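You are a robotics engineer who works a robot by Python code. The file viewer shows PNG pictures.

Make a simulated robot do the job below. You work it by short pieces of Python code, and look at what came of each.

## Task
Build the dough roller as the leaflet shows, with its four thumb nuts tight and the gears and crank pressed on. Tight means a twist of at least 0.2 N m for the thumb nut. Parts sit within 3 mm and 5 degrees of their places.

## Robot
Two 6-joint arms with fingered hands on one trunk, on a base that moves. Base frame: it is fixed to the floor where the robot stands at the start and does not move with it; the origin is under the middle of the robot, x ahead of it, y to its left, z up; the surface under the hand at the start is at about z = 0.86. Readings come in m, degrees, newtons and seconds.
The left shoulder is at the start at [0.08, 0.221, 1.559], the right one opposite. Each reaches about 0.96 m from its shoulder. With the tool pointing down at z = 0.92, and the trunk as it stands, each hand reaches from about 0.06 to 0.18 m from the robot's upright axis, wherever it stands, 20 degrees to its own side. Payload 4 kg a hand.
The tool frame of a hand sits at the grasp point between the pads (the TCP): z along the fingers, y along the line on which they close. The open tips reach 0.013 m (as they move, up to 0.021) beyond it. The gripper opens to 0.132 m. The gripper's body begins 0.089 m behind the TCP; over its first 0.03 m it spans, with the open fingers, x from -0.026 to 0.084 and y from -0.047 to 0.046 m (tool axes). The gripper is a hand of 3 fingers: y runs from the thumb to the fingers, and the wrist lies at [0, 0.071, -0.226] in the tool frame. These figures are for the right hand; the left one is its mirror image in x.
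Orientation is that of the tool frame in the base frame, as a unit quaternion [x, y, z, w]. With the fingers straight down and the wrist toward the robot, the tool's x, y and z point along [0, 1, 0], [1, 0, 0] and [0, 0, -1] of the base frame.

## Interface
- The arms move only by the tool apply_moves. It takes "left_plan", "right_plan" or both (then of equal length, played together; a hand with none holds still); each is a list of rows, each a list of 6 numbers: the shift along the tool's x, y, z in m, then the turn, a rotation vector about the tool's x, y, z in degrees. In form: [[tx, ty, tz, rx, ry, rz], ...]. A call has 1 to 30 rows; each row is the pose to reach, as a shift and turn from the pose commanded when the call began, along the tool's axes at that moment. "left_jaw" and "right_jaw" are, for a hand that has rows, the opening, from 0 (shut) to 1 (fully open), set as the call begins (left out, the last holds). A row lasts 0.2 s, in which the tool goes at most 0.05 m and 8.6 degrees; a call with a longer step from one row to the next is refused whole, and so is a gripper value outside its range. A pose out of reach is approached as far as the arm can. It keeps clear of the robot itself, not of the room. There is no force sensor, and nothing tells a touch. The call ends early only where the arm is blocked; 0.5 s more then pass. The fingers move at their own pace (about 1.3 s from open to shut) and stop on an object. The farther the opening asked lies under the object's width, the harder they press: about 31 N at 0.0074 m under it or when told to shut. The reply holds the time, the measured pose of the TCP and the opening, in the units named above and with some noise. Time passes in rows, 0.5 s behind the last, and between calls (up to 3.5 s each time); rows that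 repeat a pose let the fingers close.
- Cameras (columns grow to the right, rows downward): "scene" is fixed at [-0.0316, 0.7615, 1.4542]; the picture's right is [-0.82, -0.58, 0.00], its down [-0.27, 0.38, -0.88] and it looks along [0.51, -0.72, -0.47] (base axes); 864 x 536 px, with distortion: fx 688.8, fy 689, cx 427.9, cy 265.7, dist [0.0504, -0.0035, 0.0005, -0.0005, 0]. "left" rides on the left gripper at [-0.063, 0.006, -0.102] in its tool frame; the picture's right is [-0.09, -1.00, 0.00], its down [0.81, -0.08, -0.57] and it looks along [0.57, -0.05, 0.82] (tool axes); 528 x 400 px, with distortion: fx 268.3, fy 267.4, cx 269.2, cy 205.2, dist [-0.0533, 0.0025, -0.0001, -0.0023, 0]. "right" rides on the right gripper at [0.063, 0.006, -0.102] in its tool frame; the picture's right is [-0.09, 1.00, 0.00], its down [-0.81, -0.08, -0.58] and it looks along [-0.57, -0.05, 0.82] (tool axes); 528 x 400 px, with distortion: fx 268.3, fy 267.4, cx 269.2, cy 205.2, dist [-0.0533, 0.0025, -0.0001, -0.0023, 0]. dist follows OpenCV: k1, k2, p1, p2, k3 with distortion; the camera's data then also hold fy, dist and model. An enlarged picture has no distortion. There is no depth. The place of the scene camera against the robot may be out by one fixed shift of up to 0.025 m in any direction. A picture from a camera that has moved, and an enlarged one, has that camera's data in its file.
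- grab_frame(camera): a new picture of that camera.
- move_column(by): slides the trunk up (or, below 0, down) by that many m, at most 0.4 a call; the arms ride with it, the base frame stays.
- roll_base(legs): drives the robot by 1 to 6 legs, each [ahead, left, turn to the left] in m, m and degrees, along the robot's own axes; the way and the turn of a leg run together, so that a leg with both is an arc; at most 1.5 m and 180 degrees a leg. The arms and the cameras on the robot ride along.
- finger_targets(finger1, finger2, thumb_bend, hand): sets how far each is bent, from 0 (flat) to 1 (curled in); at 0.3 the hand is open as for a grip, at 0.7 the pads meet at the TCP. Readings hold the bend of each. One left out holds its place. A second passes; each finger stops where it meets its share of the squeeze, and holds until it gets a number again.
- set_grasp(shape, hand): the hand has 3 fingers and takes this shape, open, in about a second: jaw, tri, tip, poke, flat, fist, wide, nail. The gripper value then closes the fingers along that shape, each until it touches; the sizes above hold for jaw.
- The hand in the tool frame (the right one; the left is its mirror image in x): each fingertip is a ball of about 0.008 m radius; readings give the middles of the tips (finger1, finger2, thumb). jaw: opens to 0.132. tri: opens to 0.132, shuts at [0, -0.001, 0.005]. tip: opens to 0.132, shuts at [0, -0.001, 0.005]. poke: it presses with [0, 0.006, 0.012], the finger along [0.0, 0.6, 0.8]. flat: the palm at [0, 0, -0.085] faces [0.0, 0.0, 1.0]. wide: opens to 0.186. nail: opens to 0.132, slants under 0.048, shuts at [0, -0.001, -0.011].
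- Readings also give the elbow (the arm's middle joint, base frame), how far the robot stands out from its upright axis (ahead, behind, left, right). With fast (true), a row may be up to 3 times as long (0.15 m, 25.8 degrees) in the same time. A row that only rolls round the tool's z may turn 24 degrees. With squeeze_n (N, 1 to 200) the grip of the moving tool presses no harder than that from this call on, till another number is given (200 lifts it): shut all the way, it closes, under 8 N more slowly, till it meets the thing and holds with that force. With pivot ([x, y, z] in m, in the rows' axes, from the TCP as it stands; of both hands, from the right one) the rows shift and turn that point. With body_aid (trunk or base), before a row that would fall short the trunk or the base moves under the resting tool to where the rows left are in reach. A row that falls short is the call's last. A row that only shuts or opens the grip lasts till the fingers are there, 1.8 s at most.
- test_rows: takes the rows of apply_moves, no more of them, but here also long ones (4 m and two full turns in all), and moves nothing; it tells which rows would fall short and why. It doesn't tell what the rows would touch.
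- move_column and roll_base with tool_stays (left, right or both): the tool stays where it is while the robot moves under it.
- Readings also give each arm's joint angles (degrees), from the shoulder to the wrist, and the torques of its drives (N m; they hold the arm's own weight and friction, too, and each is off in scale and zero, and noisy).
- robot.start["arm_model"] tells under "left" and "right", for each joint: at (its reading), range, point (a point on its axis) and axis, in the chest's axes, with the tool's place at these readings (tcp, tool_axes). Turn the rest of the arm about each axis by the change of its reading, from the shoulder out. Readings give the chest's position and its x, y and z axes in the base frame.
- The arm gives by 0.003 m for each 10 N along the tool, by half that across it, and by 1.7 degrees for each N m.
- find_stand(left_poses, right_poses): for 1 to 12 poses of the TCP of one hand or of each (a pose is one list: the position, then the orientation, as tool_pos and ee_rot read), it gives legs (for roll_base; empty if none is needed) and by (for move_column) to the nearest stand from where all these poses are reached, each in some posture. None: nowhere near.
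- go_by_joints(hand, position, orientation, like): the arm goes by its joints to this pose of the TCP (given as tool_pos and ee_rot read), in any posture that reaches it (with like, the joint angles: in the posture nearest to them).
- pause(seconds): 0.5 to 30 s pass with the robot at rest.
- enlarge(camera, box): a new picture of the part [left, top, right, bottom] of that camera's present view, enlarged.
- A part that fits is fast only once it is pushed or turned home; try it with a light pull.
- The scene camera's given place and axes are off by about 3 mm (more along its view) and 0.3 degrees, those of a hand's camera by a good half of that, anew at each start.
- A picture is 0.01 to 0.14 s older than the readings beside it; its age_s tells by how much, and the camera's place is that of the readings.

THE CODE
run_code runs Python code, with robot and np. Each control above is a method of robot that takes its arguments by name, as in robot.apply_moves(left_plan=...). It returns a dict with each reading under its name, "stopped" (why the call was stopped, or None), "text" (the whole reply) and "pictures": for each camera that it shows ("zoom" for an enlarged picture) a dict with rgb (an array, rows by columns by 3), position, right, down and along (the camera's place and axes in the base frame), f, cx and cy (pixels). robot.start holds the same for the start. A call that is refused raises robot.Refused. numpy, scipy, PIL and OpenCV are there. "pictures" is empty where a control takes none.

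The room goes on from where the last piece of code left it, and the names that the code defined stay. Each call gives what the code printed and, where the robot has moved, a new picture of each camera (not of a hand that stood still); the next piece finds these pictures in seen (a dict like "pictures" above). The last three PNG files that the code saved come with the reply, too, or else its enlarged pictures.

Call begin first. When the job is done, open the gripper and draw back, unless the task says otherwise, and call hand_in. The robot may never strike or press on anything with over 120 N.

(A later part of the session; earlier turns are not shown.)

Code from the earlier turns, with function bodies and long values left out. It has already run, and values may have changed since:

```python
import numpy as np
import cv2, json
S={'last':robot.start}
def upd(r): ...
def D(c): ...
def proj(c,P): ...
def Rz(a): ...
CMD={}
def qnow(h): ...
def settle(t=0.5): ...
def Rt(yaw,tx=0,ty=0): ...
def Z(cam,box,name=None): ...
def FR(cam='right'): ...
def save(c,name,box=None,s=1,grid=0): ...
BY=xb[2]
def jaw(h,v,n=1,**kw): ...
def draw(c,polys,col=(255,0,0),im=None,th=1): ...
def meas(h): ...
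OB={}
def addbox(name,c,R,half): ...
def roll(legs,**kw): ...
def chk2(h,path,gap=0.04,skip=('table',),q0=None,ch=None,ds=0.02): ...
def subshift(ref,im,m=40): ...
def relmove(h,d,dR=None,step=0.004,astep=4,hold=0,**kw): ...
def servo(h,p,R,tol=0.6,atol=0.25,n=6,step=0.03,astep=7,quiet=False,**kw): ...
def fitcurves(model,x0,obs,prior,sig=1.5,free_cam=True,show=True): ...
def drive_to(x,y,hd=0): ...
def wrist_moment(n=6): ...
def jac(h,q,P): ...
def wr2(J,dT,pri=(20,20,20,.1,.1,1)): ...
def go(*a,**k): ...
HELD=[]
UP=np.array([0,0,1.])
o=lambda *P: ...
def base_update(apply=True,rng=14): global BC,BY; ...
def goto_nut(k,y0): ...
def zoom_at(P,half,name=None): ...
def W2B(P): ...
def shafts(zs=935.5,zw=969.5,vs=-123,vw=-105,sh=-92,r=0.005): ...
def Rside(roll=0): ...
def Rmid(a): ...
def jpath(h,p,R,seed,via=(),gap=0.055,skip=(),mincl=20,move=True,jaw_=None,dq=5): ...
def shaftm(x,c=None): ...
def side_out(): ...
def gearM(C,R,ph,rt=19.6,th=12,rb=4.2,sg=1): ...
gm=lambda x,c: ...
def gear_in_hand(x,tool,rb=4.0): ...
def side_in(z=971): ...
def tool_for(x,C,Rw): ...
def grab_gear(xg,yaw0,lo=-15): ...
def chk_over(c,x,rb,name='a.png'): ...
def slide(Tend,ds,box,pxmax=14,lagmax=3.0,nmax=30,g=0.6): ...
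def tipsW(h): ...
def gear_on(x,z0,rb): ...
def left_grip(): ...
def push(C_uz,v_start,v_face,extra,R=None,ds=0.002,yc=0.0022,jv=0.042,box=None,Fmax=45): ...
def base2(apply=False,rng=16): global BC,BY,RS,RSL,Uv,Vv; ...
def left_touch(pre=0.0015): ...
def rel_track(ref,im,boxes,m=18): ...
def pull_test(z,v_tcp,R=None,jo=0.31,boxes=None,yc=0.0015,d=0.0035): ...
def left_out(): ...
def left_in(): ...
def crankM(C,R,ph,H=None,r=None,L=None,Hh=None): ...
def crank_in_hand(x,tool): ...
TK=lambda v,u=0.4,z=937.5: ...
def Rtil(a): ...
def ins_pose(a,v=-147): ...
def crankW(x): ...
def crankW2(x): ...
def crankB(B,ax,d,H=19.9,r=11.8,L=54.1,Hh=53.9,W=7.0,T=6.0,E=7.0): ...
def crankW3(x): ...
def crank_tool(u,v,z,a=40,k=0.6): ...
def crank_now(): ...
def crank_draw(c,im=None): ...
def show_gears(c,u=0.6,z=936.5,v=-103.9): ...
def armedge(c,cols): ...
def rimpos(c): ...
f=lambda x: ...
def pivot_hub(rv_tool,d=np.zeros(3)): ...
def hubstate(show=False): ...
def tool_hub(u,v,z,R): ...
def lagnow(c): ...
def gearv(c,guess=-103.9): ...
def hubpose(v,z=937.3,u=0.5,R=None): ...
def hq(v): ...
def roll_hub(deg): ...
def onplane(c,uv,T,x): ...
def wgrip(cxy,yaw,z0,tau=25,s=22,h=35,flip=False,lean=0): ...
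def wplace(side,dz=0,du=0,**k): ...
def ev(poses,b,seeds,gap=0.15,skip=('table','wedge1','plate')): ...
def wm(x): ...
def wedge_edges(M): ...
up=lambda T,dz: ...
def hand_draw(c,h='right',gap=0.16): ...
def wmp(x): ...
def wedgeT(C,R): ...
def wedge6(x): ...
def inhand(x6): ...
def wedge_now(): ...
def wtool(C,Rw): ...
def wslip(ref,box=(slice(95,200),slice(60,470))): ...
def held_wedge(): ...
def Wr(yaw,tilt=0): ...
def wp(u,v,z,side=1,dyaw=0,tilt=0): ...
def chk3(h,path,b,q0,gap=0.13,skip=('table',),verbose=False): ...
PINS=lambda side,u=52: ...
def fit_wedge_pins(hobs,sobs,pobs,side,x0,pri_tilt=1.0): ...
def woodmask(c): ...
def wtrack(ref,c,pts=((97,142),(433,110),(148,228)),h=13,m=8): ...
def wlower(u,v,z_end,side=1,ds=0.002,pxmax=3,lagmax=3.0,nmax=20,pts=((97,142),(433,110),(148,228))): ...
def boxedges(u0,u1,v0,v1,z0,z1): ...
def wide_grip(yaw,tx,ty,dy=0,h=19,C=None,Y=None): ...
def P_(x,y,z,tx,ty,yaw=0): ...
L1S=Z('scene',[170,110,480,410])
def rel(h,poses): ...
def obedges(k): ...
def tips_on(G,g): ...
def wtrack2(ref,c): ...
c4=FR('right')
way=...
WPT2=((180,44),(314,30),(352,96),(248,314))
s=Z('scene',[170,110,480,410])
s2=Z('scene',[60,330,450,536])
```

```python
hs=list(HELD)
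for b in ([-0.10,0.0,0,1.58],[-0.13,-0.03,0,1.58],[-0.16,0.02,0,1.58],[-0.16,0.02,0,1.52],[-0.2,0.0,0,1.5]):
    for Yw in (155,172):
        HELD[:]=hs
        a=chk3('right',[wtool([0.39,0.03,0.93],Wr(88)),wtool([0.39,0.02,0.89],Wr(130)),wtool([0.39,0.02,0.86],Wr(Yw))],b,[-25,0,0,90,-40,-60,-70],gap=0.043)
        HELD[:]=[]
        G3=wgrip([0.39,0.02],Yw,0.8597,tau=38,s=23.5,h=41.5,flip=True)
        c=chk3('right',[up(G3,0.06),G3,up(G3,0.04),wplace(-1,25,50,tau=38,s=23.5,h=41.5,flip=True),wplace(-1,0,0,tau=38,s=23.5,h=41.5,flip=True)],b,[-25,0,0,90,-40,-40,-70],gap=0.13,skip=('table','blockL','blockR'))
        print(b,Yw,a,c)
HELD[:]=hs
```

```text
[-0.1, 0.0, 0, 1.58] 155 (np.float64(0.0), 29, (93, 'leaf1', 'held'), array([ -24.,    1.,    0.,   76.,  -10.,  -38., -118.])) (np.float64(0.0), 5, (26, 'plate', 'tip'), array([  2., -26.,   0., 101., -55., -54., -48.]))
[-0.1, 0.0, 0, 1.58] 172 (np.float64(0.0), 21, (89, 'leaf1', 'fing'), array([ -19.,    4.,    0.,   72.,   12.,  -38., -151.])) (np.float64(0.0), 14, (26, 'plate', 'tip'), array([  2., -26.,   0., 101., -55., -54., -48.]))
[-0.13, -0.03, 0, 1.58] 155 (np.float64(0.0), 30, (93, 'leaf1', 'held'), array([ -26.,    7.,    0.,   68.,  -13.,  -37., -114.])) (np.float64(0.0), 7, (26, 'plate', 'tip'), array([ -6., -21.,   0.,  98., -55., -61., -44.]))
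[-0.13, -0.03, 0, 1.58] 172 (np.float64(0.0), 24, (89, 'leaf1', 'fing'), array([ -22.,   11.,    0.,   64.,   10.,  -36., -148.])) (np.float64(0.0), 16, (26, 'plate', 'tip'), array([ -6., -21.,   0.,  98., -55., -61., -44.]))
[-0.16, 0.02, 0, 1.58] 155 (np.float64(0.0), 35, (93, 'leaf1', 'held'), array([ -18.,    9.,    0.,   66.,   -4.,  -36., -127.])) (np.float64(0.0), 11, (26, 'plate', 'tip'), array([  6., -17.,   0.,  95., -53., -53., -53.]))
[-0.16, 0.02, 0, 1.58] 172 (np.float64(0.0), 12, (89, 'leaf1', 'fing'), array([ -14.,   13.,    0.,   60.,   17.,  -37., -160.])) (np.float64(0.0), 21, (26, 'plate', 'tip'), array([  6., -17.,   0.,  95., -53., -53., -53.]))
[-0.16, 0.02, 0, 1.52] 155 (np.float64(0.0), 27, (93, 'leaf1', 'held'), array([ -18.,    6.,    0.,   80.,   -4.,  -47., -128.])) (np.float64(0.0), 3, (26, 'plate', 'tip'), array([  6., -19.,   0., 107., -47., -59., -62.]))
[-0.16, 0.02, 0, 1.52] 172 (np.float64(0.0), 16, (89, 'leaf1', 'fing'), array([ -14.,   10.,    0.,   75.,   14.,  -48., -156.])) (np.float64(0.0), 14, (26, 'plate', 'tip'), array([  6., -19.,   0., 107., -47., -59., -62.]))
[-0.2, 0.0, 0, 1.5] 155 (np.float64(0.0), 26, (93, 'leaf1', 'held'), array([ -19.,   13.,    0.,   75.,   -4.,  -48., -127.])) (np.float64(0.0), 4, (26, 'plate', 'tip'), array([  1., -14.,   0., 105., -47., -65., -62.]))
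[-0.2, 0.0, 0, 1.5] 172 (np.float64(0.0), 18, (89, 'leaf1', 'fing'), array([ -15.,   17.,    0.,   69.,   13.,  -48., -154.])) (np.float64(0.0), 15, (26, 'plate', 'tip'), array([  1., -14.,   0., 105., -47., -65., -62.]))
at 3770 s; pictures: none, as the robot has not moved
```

```python
CMD['right']=meas('right'); T=wtool([0.39,0.03,0.91],Wr(88)); e,cl,q=chk2('right',[T],gap=0.043); assert e<0.3
go('right',[T],step=0.02,quiet=True)
b=S['last']['robot x, y, heading']; d=Rz(-b[2]).apply([-0.14-b[0],-0.01-b[1],0])
print(chk3('right',[T,T],[-0.14,-0.01,0,1.58],qnow('right'),gap=0.043),chk3('right',[T,T],[-0.05,0.14,0,1.58],qnow('right'),gap=0.043))
r=roll([[float(d[0]),float(d[1]),0]],tool_stays='right'); print(wedge_now()[0],qnow('right'),wtrack(c4,FR('right'),WPT2,m=10).tolist())
way=[wtool([0.39,0.02,0.89],Wr(130)),wtool([0.39,0.02,0.875],Wr(172))]
e,cl,q=chk2('right',way+[wtool([0.39,0.02,0.86],Wr(172))],gap=0.043); assert e<0.3 and cl>20
CMD['right']=meas('right'); go('right',way,step=0.015,astep=5,quiet=True); servo('right',*wtool([0.39,0.02,0.867],Wr(172)),n=2,step=0.004)
c=FR('right'); print(wtrack(c4,c,WPT2,m=10).tolist()); s=Z('scene',[430,270,570,385]); save(draw(s,wedge_edges(wedgeT(*wedge_now()))),'a.png')
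```

```text
[0.382 0.029 0.932] q [  3. -31.   0. 111. -35. -58. -70.] err 0.0 margin 15 clear (95, 'leaf1', 'held')
(np.float64(0.0), 28, (95, 'leaf1', 'held'), array([-41.,  11.,   0.,  72., -39., -87., -36.])) (np.float64(0.0), 33, (95, 'leaf1', 'held'), array([-30., -14.,   0.,  99., -40., -82., -45.]))
None [] [-0.141, -0.0129, -0.5] [0.547, 0.29, 0.515, 0.319] [-0.1383, -0.0119, 1.5782]
[0.3911 0.028  0.9123] [-41.9  11.6   0.   72.1 -39.4 -88.1 -35.6] [[2.6, 0.0], [2.0, 0.6], [2.2, 0.8], [1.2, 2.6]]
   [0.385 0.015 0.912] q [-31.   5.   0.  76. -31. -54. -80.] err 0.0 margin 31 clear (92, 'leaf1', 'held')
   [0.39  0.012 0.897] q [ -20.   11.    0.   66.   12.  -39. -151.] err 0.0 margin 21 clear (96, 'leaf1', 'fing')
   [0.39  0.012 0.882] q [ -20.   12.    0.   62.   12.  -36. -152.] err 0.0 margin 20 clear (89, 'leaf1', 'fing')
right at [0.3905 0.0119 0.8881] off [ 0.7 -0.5 -1. ] 0.1 n 2 gap 0.041 q [-20.1, 11.2, 0.0, 64.6, 11.5, -37.4, -151.1]
[[-1.4, -7.6], [1.4, 0.6], [1.2, 0.6], [-6.6, -7.4]]
at 3786 s; pictures: scene, right, left, a.png
```

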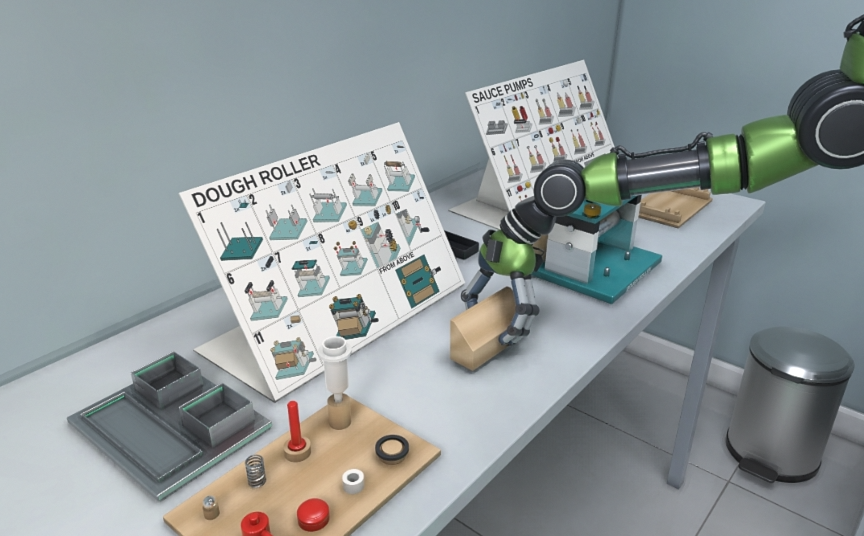

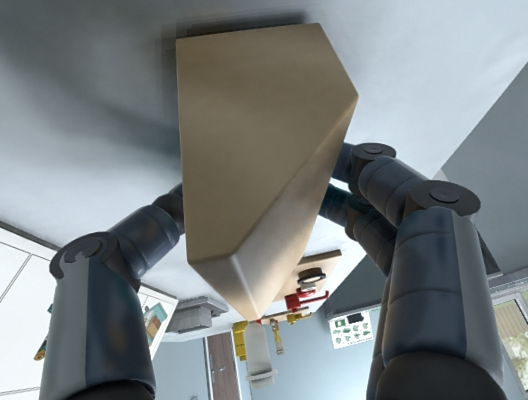

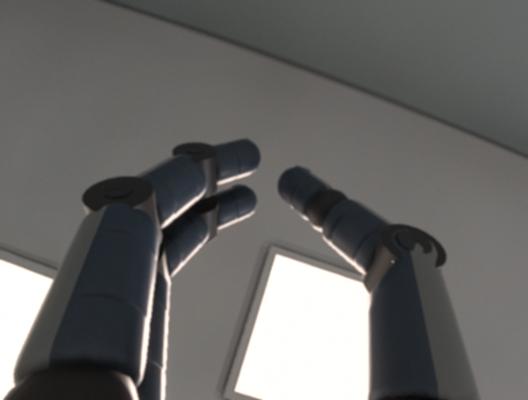

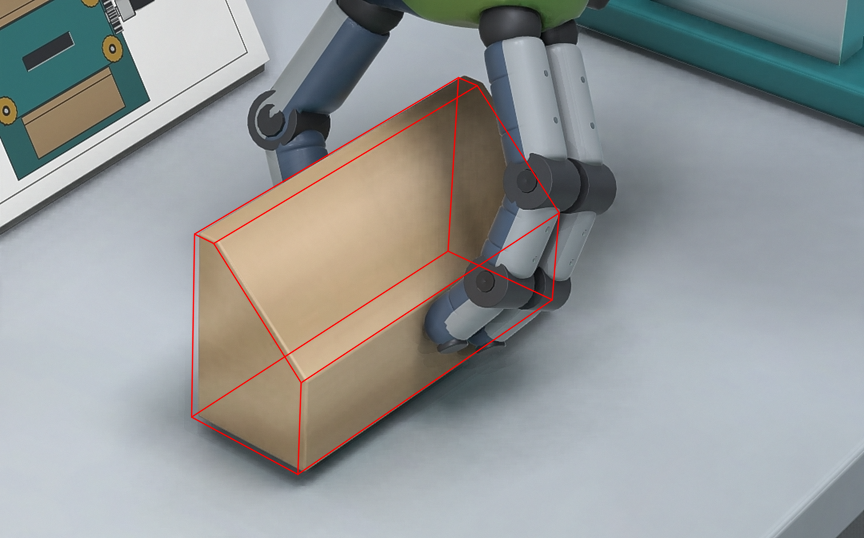

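```python
p0=meas('right')[0]; tot=0
for i in range(6):
    relmove('right',-UP*0.002); tot+=0.002; lag=(tot-(p0[2]-meas('right')[0][2]))*1000; print(wedge_now()[0],round(lag,1))
    if lag>1.8 or wedge_now()[0][2]<0.8585: break
jaw('right',0.52,n=4); HELD[:]=[]; settle()
p,R=meas('right'); CMD['right']=(p,R); go('right',[(p+UP*0.03,R),(p+UP*0.10+R.apply([0,0,-0.02]),R)],step=0.015,quiet=True); settle()
sB=Z('scene',[430,270,570,385]); save(sB['rgb'],'a.png')
```

```text
[0.3892 0.02   0.8636] -0.5
[0.389  0.0192 0.8626] 0.6
[0.3897 0.0207 0.8596] -0.5
[0.3911 0.0201 0.8598] 1.8
[0.3911 0.0201 0.8595] 3.5
at 3794 s; pictures: scene, right, a.png
```

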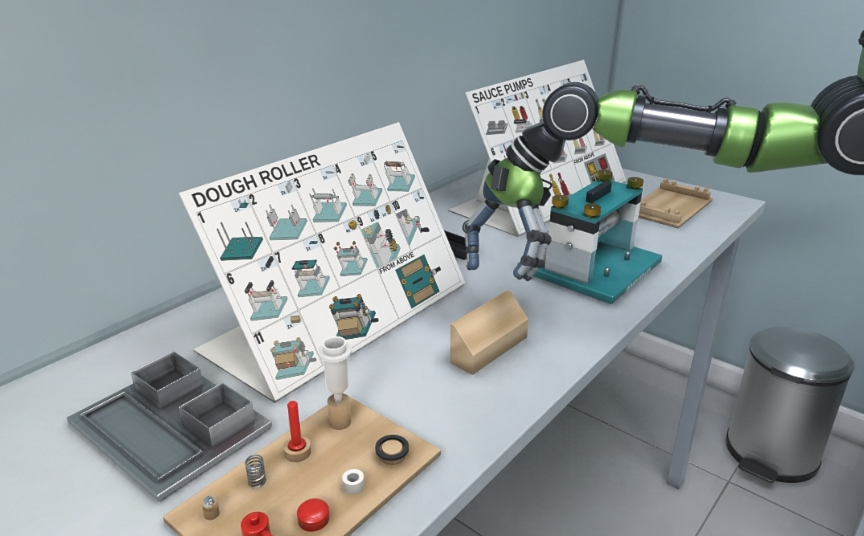

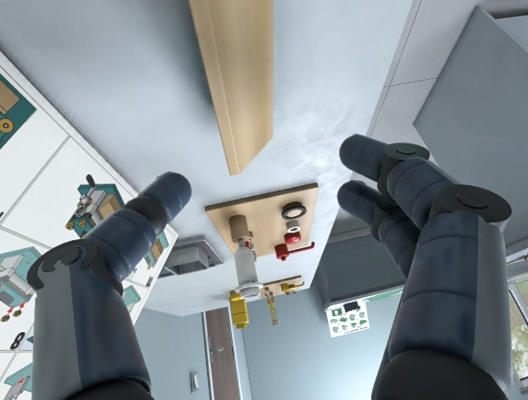

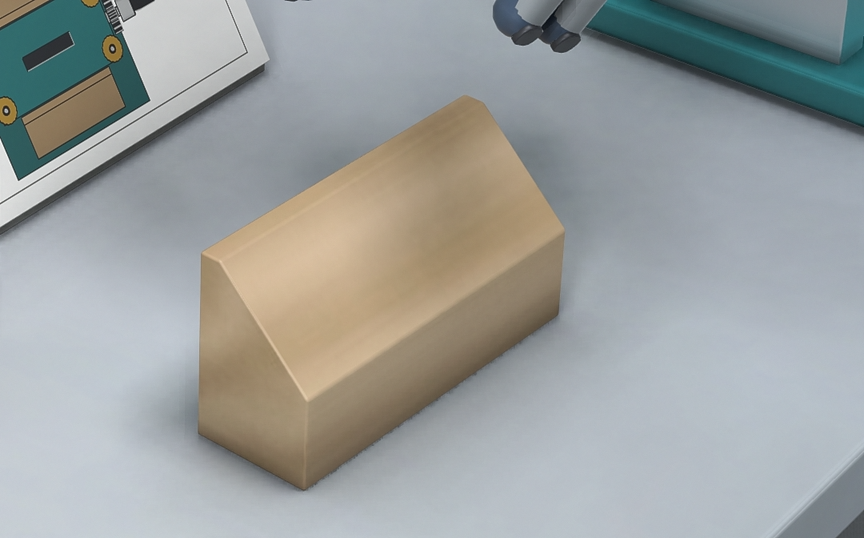

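```python
obs=[(sB,k,uv) for k,uv in dict(aN=(198,434),bN=(202,252),cN=(220,261),dN=(307,402),eN=(305,491),bP=(466,95),cP=(485,103),dP=(565,231),eP=(559,316)).items()]
x3=fitcurves(lambda x,c:wmp(x),[390,20,172],obs,[5,5,3])
addbox('wedge2',[x3[0]/1000,x3[1]/1000,0.894],Rz(x3[2]),[0.022,0.065,0.034])
G3=wgrip(x3[:2]/1000,x3[2],0.8597,tau=38,s=23.5,h=41.5,flip=True)
pa=[(np.array([0.38,0.01,1.0]),Rt(130,-5,-20)),up(G3,0.09),up(G3,0.05)]
e,cl,q=chk2('right',pa+[G3],gap=0.16,skip=('table','wedge2')); assert e<0.3 and cl>20
CMD['right']=meas('right'); go('right',pa[:2],step=0.025,quiet=True)
upd(robot.set_grasp(shape='wide',hand='right')); CMD['right']=meas('right'); jaw('right',0.86,n=2,squeeze_n=20)
servo('right',*up(G3,0.035),n=2,step=0.015)
cC=FR('right'); save(draw(cC,wedge_edges(wmp(x3))),'a.png')
```

```text
fit [388.34  18.64 171.66] 
 sd [0.95 1.21 0.16] rms px 0.62 max 1.5 [[0.0, 0.0, -0.0]]
   [0.38 0.01 1.  ] q [-34.   6.   0.  91. -34. -76. -88.] err 0.0 margin 32 clear (97, 'leaf1', 'fing')
   [0.384 0.019 0.995] q [ -48.   15.    0.   73.  -51. -104.  -26.] err 0.0 margin 11 clear (133, 'nut2', 'fing')
   [0.384 0.019 0.955] q [-48.  16.   0.  64. -50. -99. -20.] err 0.0 margin 14 clear (136, 'nut2', 'fing')
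   [0.384 0.019 0.905] q [-48.  20.   0.  49. -49. -92. -12.] err 0.0 margin 18 clear (133, 'leaf1', 'tip')
right at [0.3842 0.0194 0.9409] off [0.4 0.1 0.8] 0.47 n 2 gap 0.1593 q [-47.6, 16.4, 0.0, 61.4, -49.1, -97.2, -18.2]
at 3802 s; pictures: scene, right, a.png
```

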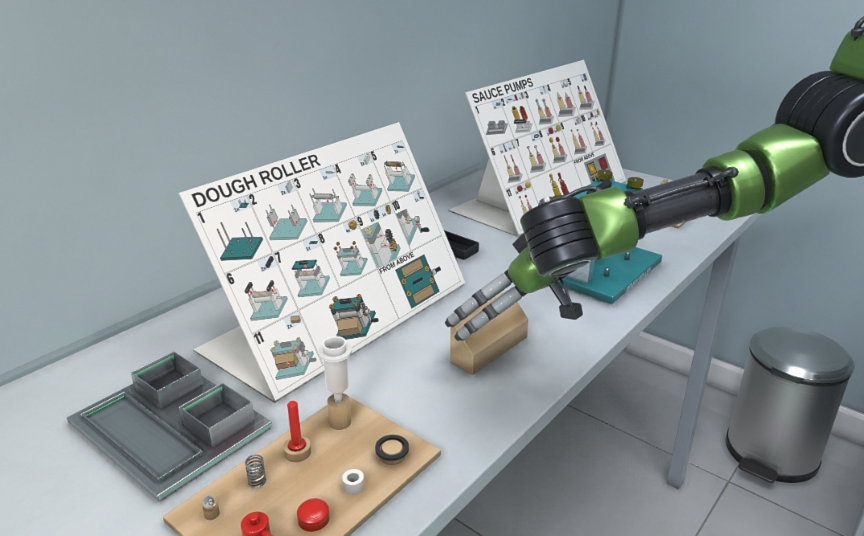

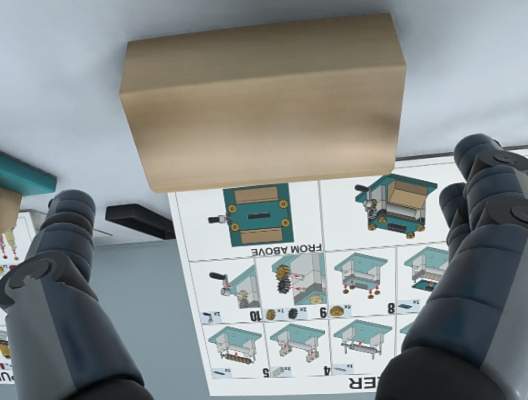

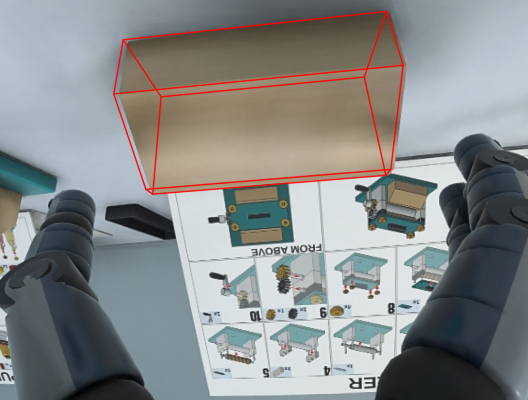

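```python
obs=[(cC,k,uv) for k,uv in dict(eP=(127,42),dP=(119,94),bP=(153,193),eN=(390,12),dN=(406,65),bN=(391,174)).items()]
x3=fitcurves(lambda x,c:wmp(x),x3,obs,[3,3,1])
G3=wgrip(x3[:2]/1000,x3[2],0.8597,tau=38,s=23,h=41,flip=True)
servo('right',*up(G3,0.012),n=1,step=0.008); servo('right',*G3,n=3,step=0.005)
jaw('right',0.75,n=2,squeeze_n=20); jaw('right',0.5,n=4,squeeze_n=20); settle(); print(S['last']['right_finger_gap'],S['last']['right_fingertips'],S['last']['right_bend'])
c0=FR('right'); del OB['wedge2']
for i in range(2): relmove('right',UP*0.008)
upd(robot.pause(seconds=1.5)); c1=FR('right'); print(S['last']['right_finger_gap'],S['last']['right_fingertips'])
save(np.hstack([c0['rgb'],c1['rgb']]),'a.png'); s1=Z('scene',[430,265,570,380],'b.png')
```

```text
fit [389.11  20.38 171.89] 
 sd [0.6  0.55 0.32] rms px 1.36 max 3.2 [[-0.0, -0.0, -0.1]]
right at [0.3851 0.0208 0.916 ] off [-0.  -0.2 -0.6] 0.31 n 1 gap 0.1593 q [-47.9, 18.6, 0.0, 53.6, -49.2, -93.5, -13.4]
right at [0.3856 0.0207 0.9054] off [ 0.5 -0.3  0.7] 0.32 n 3 gap 0.1593 q [-47.8, 20.0, 0.0, 49.6, -49.0, -92.2, -11.8]
0.1265 [[0.0125, 0.0735, 0.0049], [-0.0124, 0.0719, 0.0047], [-0.0003, -0.0728, 0.0038]] [0.31, 0.31, 0.32]
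0.1263 [[0.0125, 0.0735, 0.0049], [-0.0124, 0.0719, 0.0047], [-0.0003, -0.0728, 0.0038]]
at 3812 s; pictures: scene, right, a.png, b.png
```

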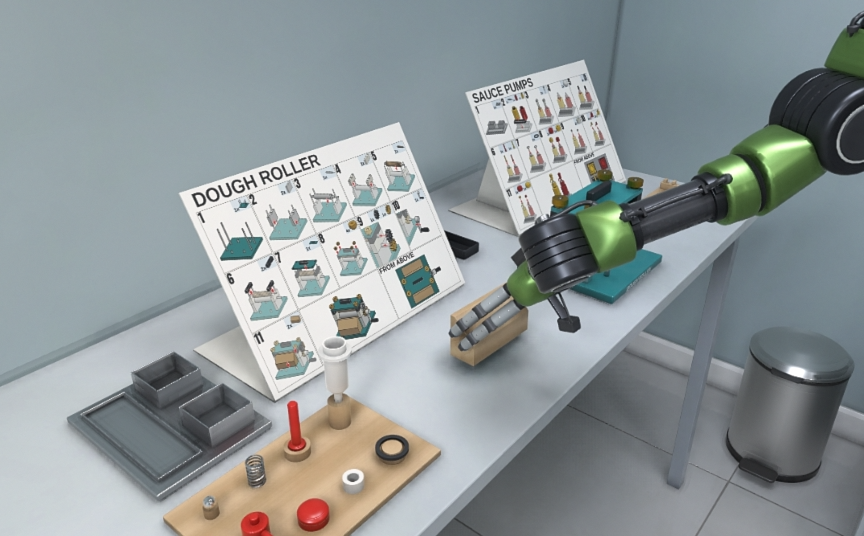

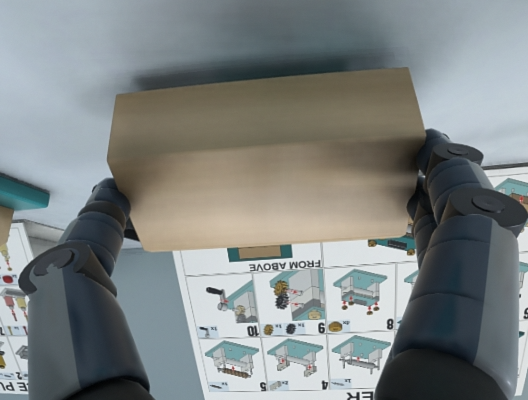

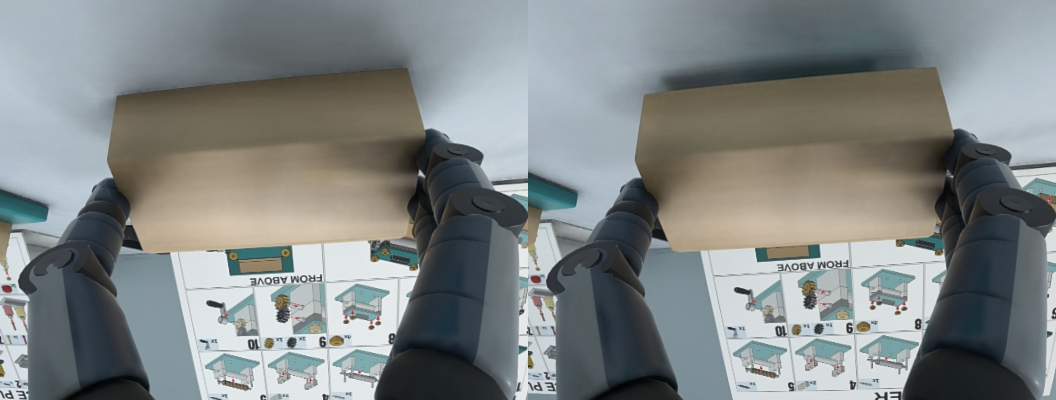

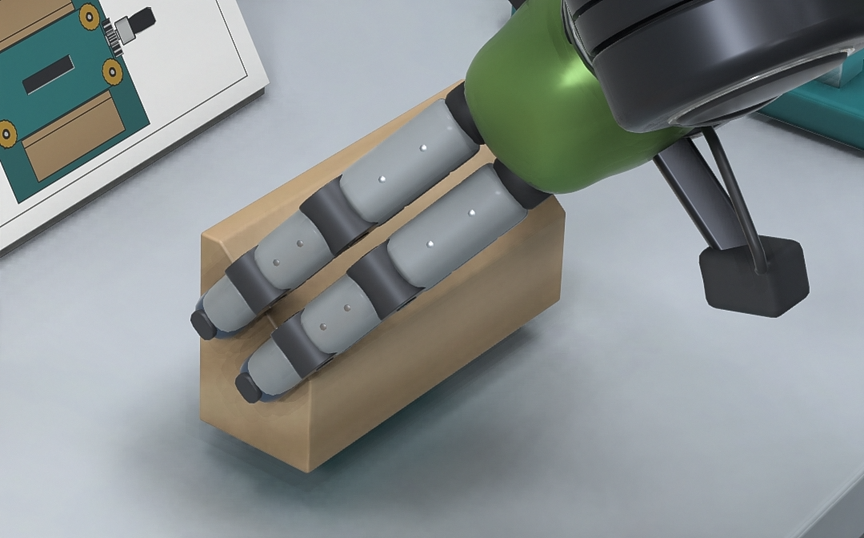

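```python
obs=[(c1,k,uv) for k,uv in dict(eP=(116,95),dP=(107,160),bP=(144,252),eN=(408,67),dN=(426,135)).items()]+[(s1,k,uv) for k,uv in dict(aN=(200,419),bN=(201,233),eN=(307,474),dP=(565,211),eP=(559,299)).items()]
x6=fitcurves(lambda x,c:wedge6(x),[x3[0],x3[1],875,x3[2],0,0],obs,[5,5,5,3,0.7,0.7]); WH=inhand(x6); held_wedge(); cW2=c1
WPF=((119,99),(404,72),(149,246))
way=[wtool([0.37,-0.02,0.895],Wr(173)),wp(85,170,902,-1),wp(85,0,902,-1)]
e,cl,q=chk2('right',way+[wp(65,0,898,-1),wp(65,0,877,-1)],gap=0.13,skip=('table','plate')); assert e<0.3
CMD['right']=meas('right'); go('right',way[:2],step=0.02,astep=5,quiet=True); print(wtrack(cW2,FR('right'),WPF).tolist())
go('right',way[2:],step=0.02,astep=5,quiet=True); servo('right',*way[-1],n=2,step=0.004); settle()
cF=FR('right'); print(wtrack(cW2,cF,WPF).tolist())
sP=Z('scene',[560,200,700,315]); save(draw(sP,wedge_edges(wedgeT(*wedge_now()))+[np.array(PINS(-1)[:2]),np.array(PINS(-1)[2:])]),'a.png')
cP=Z('right',[150,20,400,209]); save(draw(cP,[np.array(PINS(-1)[:2]),np.array(PINS(-1)[2:])]),'b.png')
```

```text
fit [388.38  20.82 874.88 172.56  -0.34  -0.3 ] 
 sd [0.55 0.52 0.53 0.25 0.37 0.21] rms px 1.62 max 5.5 [[-0.1, -0.3, 0.3], [0.2, 0.8, -0.9]]
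tips (s,y,h) [[32.0, -73.3, 33.8], [12.6, -71.7, 49.4], [23.5, 73.0, 43.6]] depth [np.float64(7.7), np.float64(9.4), np.float64(6.3)]
   [ 0.366 -0.02   0.941] q [-46.   9.   0.  70. -51. -97. -21.] err 0.0 margin 18 clear (114, 'blockL', 'fing')
   [ 0.298 -0.137  0.948] q [-39. -12.   0.  95. -53. -91. -29.] err 0.0 margin 19 clear (30, 'blockL', 'held')
   [ 0.285 -0.307  0.948] q [ -4. -23.   0. 103. -53. -61. -49.] err 0.0 margin 26 clear (21, 'blockL', 'held')
   [ 0.304 -0.308  0.944] q [ -3. -20.   0. 101. -53. -61. -49.] err 0.0 margin 44 clear (8, 'blockL', 'tip')
   [ 0.304 -0.308  0.923] q [ -3. -19.   0.  96. -55. -59. -46.] err 0.0 margin 46 clear (8, 'blockL', 'tip')
[[0.8, 0.2], [-0.2, -0.2], [0.6, 0.0]]
right at [ 0.2847 -0.3041  0.9483] off [0.1 2.5 0.5] 0.26 n 2 gap 0.1261 q [-4.4, -23.7, 0.0, 104.1, -53.6, -62.3, -48.4]
[[1.0, -0.2], [-0.6, 0.6], [0.8, -0.2]]
at 3818 s; pictures: scene, right, a.png, b.png
```

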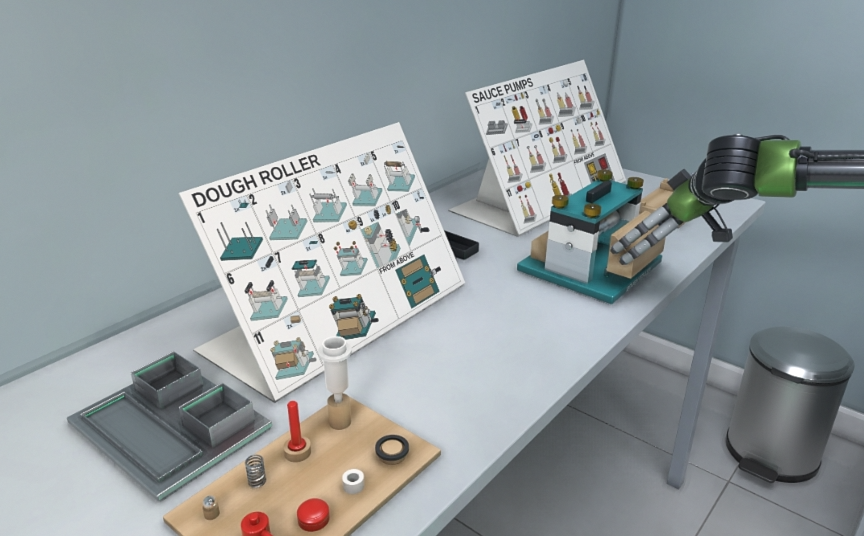

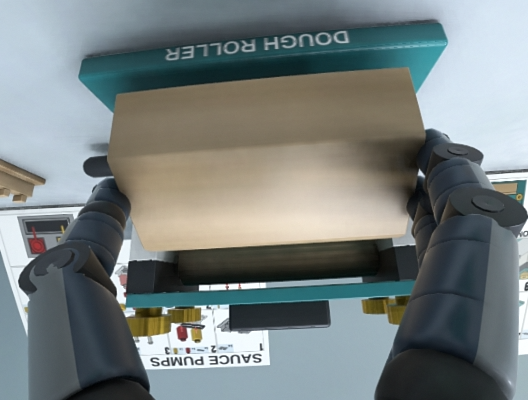

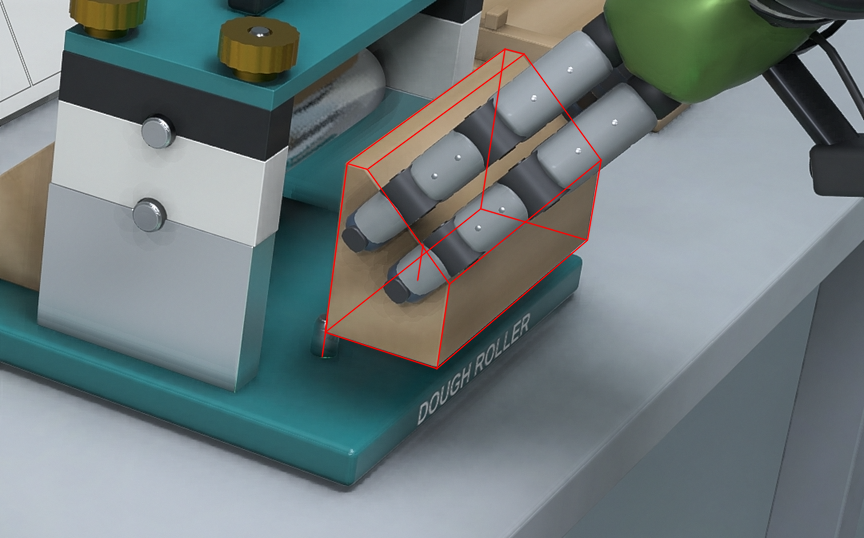

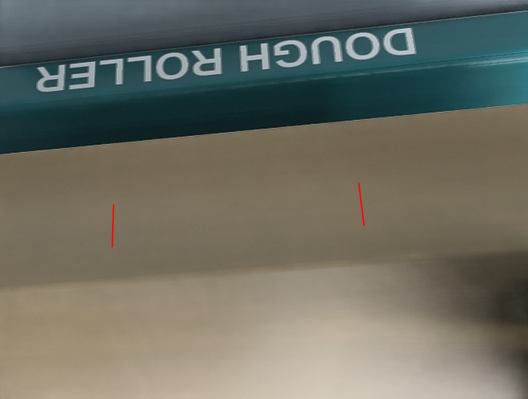

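```python
T=wp(112,0,975,-1); e,cl,q=chk2('right',[T],gap=0.13,skip=('table','plate')); assert e<0.3 and cl>15
CMD['right']=meas('right'); go('right',[T],step=0.015,quiet=True); servo('right',*T,n=2,step=0.004); settle()
cP=Z('right',[170,20,350,156]); save(cv2.resize((255*(cP['rgb']/255.)**0.7).astype(np.uint8),None,fx=2,fy=2,interpolation=cv2.INTER_CUBIC),'a.png')
print([proj(cP,P)[0].round(1)*2 for P in PINS(-1)])
cL=Z('right',[70,80,310,262]); cRr=Z('right',[240,55,480,255]); save(np.hstack([cL['rgb'],cRr['rgb']]),'b.png')
sP=Z('scene',[590,165,720,275]); save(sP['rgb'],'c.png')
```

```text
[ 0.258 -0.304  1.021] q [ -5. -30.   0. 120. -50. -69. -56.] err 0.0 margin 27 clear (31, 'top', 'held')
right at [ 0.2577 -0.3047  1.0207] off [ 0.1 -0.3 -0.2] 0.17 n 1 gap 0.1262 q [-4.8, -30.1, 0.0, 120.2, -50.0, -68.5, -56.2]
[array([819.4, 185.8]), array([830.4, 274.2]), array([279.4, 242.8]), array([278.8, 330.6])]
at 3821 s; pictures: scene, right, a.png, b.png, c.png
```

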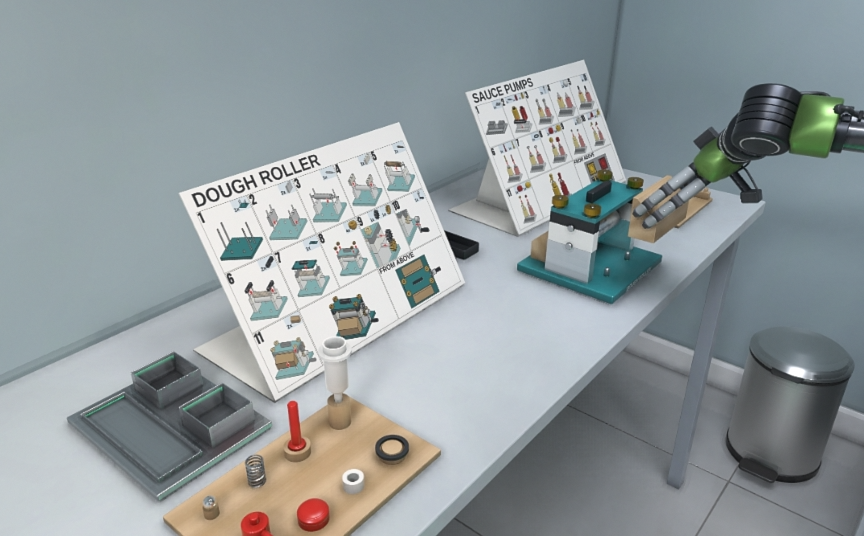

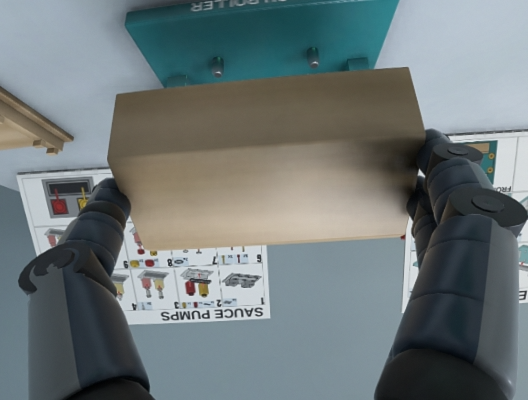

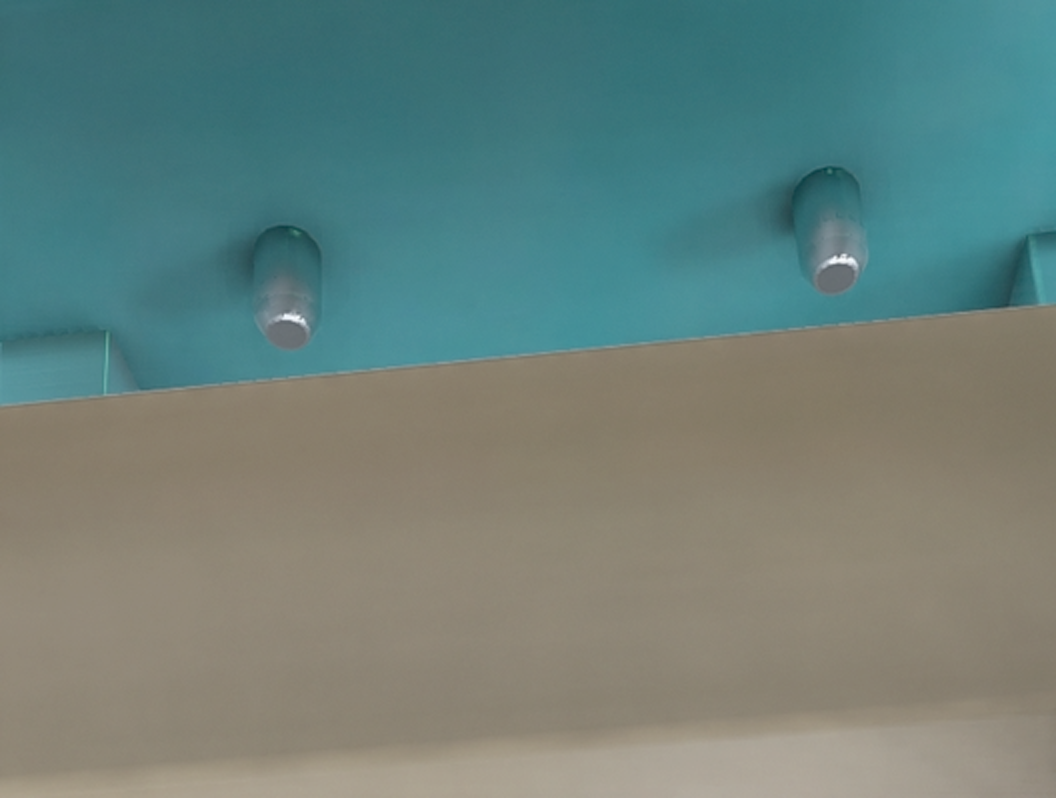

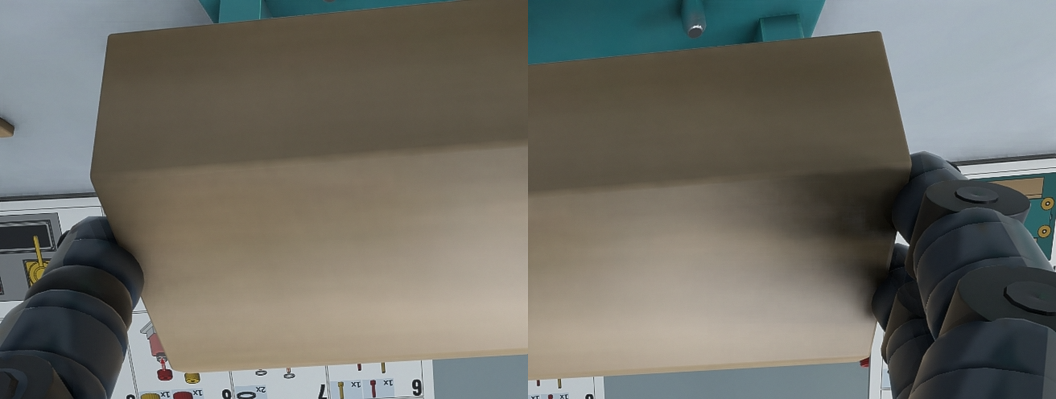

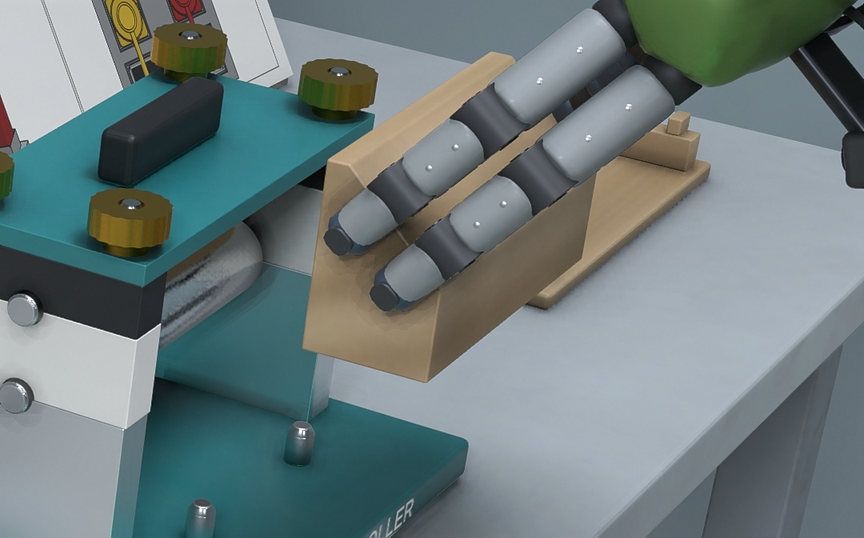

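```python
C_,R_=wedge_now(); x0=np.r_[C_*1000,R_.as_euler('ZYX',degrees=True)]; print(W2B(C_),x0[3:]-[BY+180,0,0])
hobs=[(cL,'eP',(108,34)),(cL,'dP',(90,177)),(cL,'bP',(171,372)),(cRr,'eN',(353,30)),(cRr,'dN',(385,166))]
sobs=[(sP,'aN',(303,348)),(sP,'eN',(426,382)),(sP,'bN',(328,159)),(sP,'bP',(492,52)),(sP,'eP',(582,260))]
pobs=[(cP,-40,892,np.array((287.5,334))/2-0.25),(cP,40,892,np.array((835.5,277))/2-0.25)]
xf=fit_wedge_pins(hobs,sobs,pobs,-1,x0)
print([proj(sP,P)[0].round(1) for P in PINS(-1)])
```

```text
[-111.6    0.   974.8] [ 0.0766 -0.0093 -0.1709]
wedge [-111.8    0.7  974.1] [179.97  -0.43  -0.7 ] pins du,dv,dyaw,dz [ 0.89  0.85  0.15 -0.24] scene off [0.4 0.3 0.1] 
 sd [0.23 0.16 0.19 0.15 0.23 0.13 0.59 0.21 0.37 0.54 0.34 0.89 0.43] res [-1.3 -2.5 -3.5 -0.4  7.9  1.7 -0.7  0.7 -0.9  0.7 -1.1 -0.4 -0.2  1.1  1.2 -1.4  0.7 -0.2 -0.8  1.1 -0.4  0.1  0.3  0. ]
[array([195.8, 543.6]), array([201.2, 504.1]), array([295.7, 463.9]), array([301.4, 425.7])]
at 3821 s; pictures: none, as the robot has not moved
```

```python
hobs=[(cL,'eP',(108,34)),(cL,'dP',(90,177)),(cL,'cP',(170,369)),(cRr,'eN',(353,30)),(cRr,'dN',(385,166))]
xf=fit_wedge_pins(hobs,sobs,pobs,-1,x0)
WH=inhand(xf[:6]); held_wedge()
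uF=52-0.5*xf[6]+13.3; vF=xf[7]; print(uF,vF)
CMD['right']=meas('right'); go('right',[wp(85,vF,915,-1),wp(70,vF,901,-1)],step=0.012,quiet=True); servo('right',*wp(uF,vF,897,-1),n=4,step=0.004); print(W2B(wedge_now()[0]))
ok=wlower(uF,vF,884,side=-1,pts=WPF,pxmax=3.5)
sP2=Z('scene',[560,200,700,315]); save(sP2['rgb'],'c.png')
```

```text
wedge [-111.5    1.1  973.8] [180.04  -0.83  -0.51] pins du,dv,dyaw,dz [ 0.89  0.85  0.15 -0.24] scene off [ 0.9  0.7 -0.3] 
 sd [0.23 0.16 0.19 0.16 0.23 0.12 0.59 0.21 0.37 0.54 0.34 0.89 0.43] res [ 0.4 -1.7 -0.6  0.5  0.6  1.  -0.1  0.1 -0.4  0.2 -0.6  0.3  0.5  1.1  0.3 -0.8 -0.4 -0.6 -0.3  0.1 -0.4  0.1  0.3  0. ]
tips (s,y,h) [[32.6, -72.5, 34.2], [13.5, -71.0, 50.1], [24.2, 73.7, 45.0]] depth [np.float64(6.9), np.float64(8.2), np.float64(4.7)]
64.8574950238465 0.8459058268874635
right at [ 0.3036 -0.3083  0.9443] off [-0.2 -0.2  0.4] 0.04 n 1 gap 0.1265 q [-3.5, -21.3, 0.0, 101.4, -54.4, -60.8, -47.6]
[-65.    0.6 897.4]
  at [-65.4   0.9 896.9] lag 1.3 slip [[-0.2, 0.0], [-0.2, 0.0], [0.2, 0.4]] F [-1.  1.  1.]
  at [-65.1   1.2 893.3] lag -0.1 slip [[-0.2, 0.0], [0.0, 0.0], [-0.2, -0.2]] F [-1.  0.  1.]
  at [-65.3   1.  892.4] lag 1.0 slip [[0.0, -0.2], [0.0, 0.0], [-0.2, -0.2]] F [-2.  1.  2.]
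  at [-66.    0.1 890.9] lag 1.5 slip [[-0.8, -0.6], [0.8, -0.6], [-0.4, -1.2]] F [-0.  0. -0.]
  at [-64.2   1.  887.9] lag 0.4 slip [[-0.8, -0.6], [0.8, -0.6], [-0.4, -1.0]] F [-2.  1.  2.]
  at [-64.2   0.7 885.7] lag 0.3 slip [[-1.0, -0.6], [0.6, -0.6], [-0.4, -1.0]] F [-1.  1.  1.]
  at [-65.8   2.1 884.2] lag 0.8 slip [[-0.8, -0.8], [0.8, -0.6], [-0.4, -1.4]] F [-1.  1.  1.]
at 3836 s; pictures: scene, right, c.png
```

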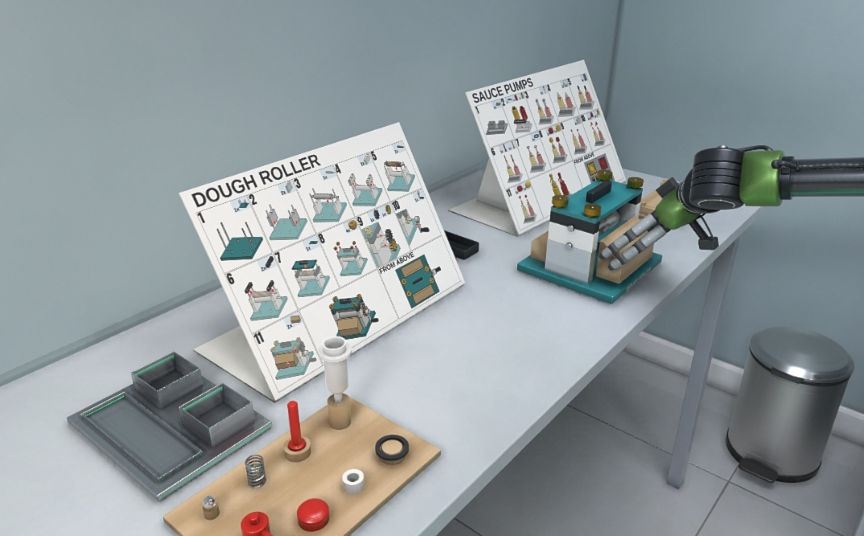

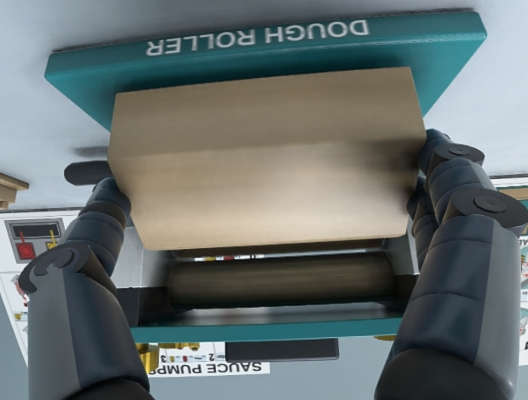

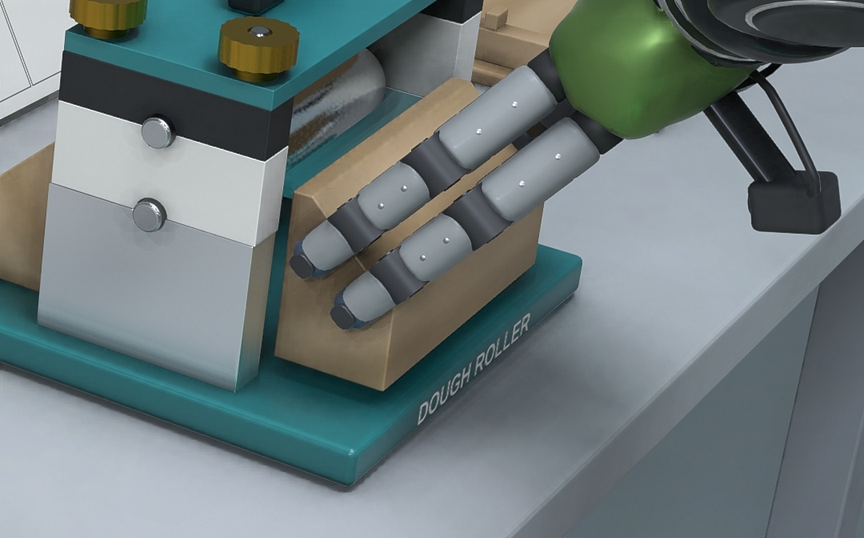

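```python
ok=wlower(uF+0.3,vF,873,side=-1,pts=WPF,pxmax=3.5,lagmax=3.5,nmax=9)
FB=[590,250,650,297]; sref=Z('scene',FB); T0=wrist_moment(2); p0=meas('right')[0]
jaw('right',0.5,n=3,squeeze_n=40)
for i in range(7):
    relmove('right',-UP*0.002); pm=meas('right')[0]; F=Rz(-BY).apply(wr2(jac('right',qnow('right'),pm),wrist_moment(2)-T0)[:3]); s=Z('scene',FB)
    print(W2B(wedge_now()[0]),F.round(0),S['last']['right_finger_gap'],subshift(sref['rgb'][330:450,330:470],s['rgb'][330:450,330:470],14)[0].round(1))
    if F[2]<-28 or p0[2]-pm[2]>0.005: break
npush=i+1; lagz=(npush*0.002+0.004-(p0[2]-pm[2])); print(lagz); save(np.hstack([sref['rgb'],s['rgb']]),'a.png')
```

```text
at [-64.6   2.  882.5] lag 0.3 slip [[0.0, 0.0], [0.0, 0.0], [-0.2, -0.2]] F [-0. -0.  0.]
  at [-66.   -1.  879.2] lag -0.9 slip [[1.4, 0.8], [0.0, 0.4], [0.4, -0.2]] F [-0. -3. -0.]
  at [-64.    0.2 879. ] lag 1.2 slip [[-0.2, -0.4], [1.0, -0.6], [0.2, -1.2]] F [ 1. -2. -0.]
  at [-64.5   0.2 877.1] lag 0.9 slip [[0.8, 1.6], [0.0, 1.0], [0.2, 0.2]] F [ 2. -2. -5.]
  at [-64.6   0.4 877. ] lag 2.7 slip [[0.4, 2.0], [-0.6, 1.4], [-0.2, 0.4]] F [ 0. -1. -9.]
  at [-65.3   0.3 877. ] lag 4.8 slip [[0.2, 2.8], [-1.2, 2.2], [-0.6, 1.4]] F [ -1.   1. -15.]
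  guard stop
[-65.    0.6 876.7] [ 0. -1. -1.] 0.1248 [-0. -0.]
[-64.9   1.  875.8] [-1.  1. -2.] 0.1248 [-0.1  0. ]
[-64.7   0.4 876. ] [ 2. -0. -9.] 0.1249 [-0.1  0. ]
[-64.7   0.7 875.7] [  3.   0. -13.] 0.1249 [-0.2  0. ]
[-64.8   0.4 874.8] [  3.   1. -16.] 0.1249 [-0.3  0. ]
[-64.7  -0.7 873.7] [  4.   1. -18.] 0.1249 [-0.4  0.1]
[-65.3   0.2 871.9] [  1.   3. -18.] 0.1249 [-0.3  0.1]
0.013457793089824407
at 3859 s; pictures: scene, right, left, a.png
```

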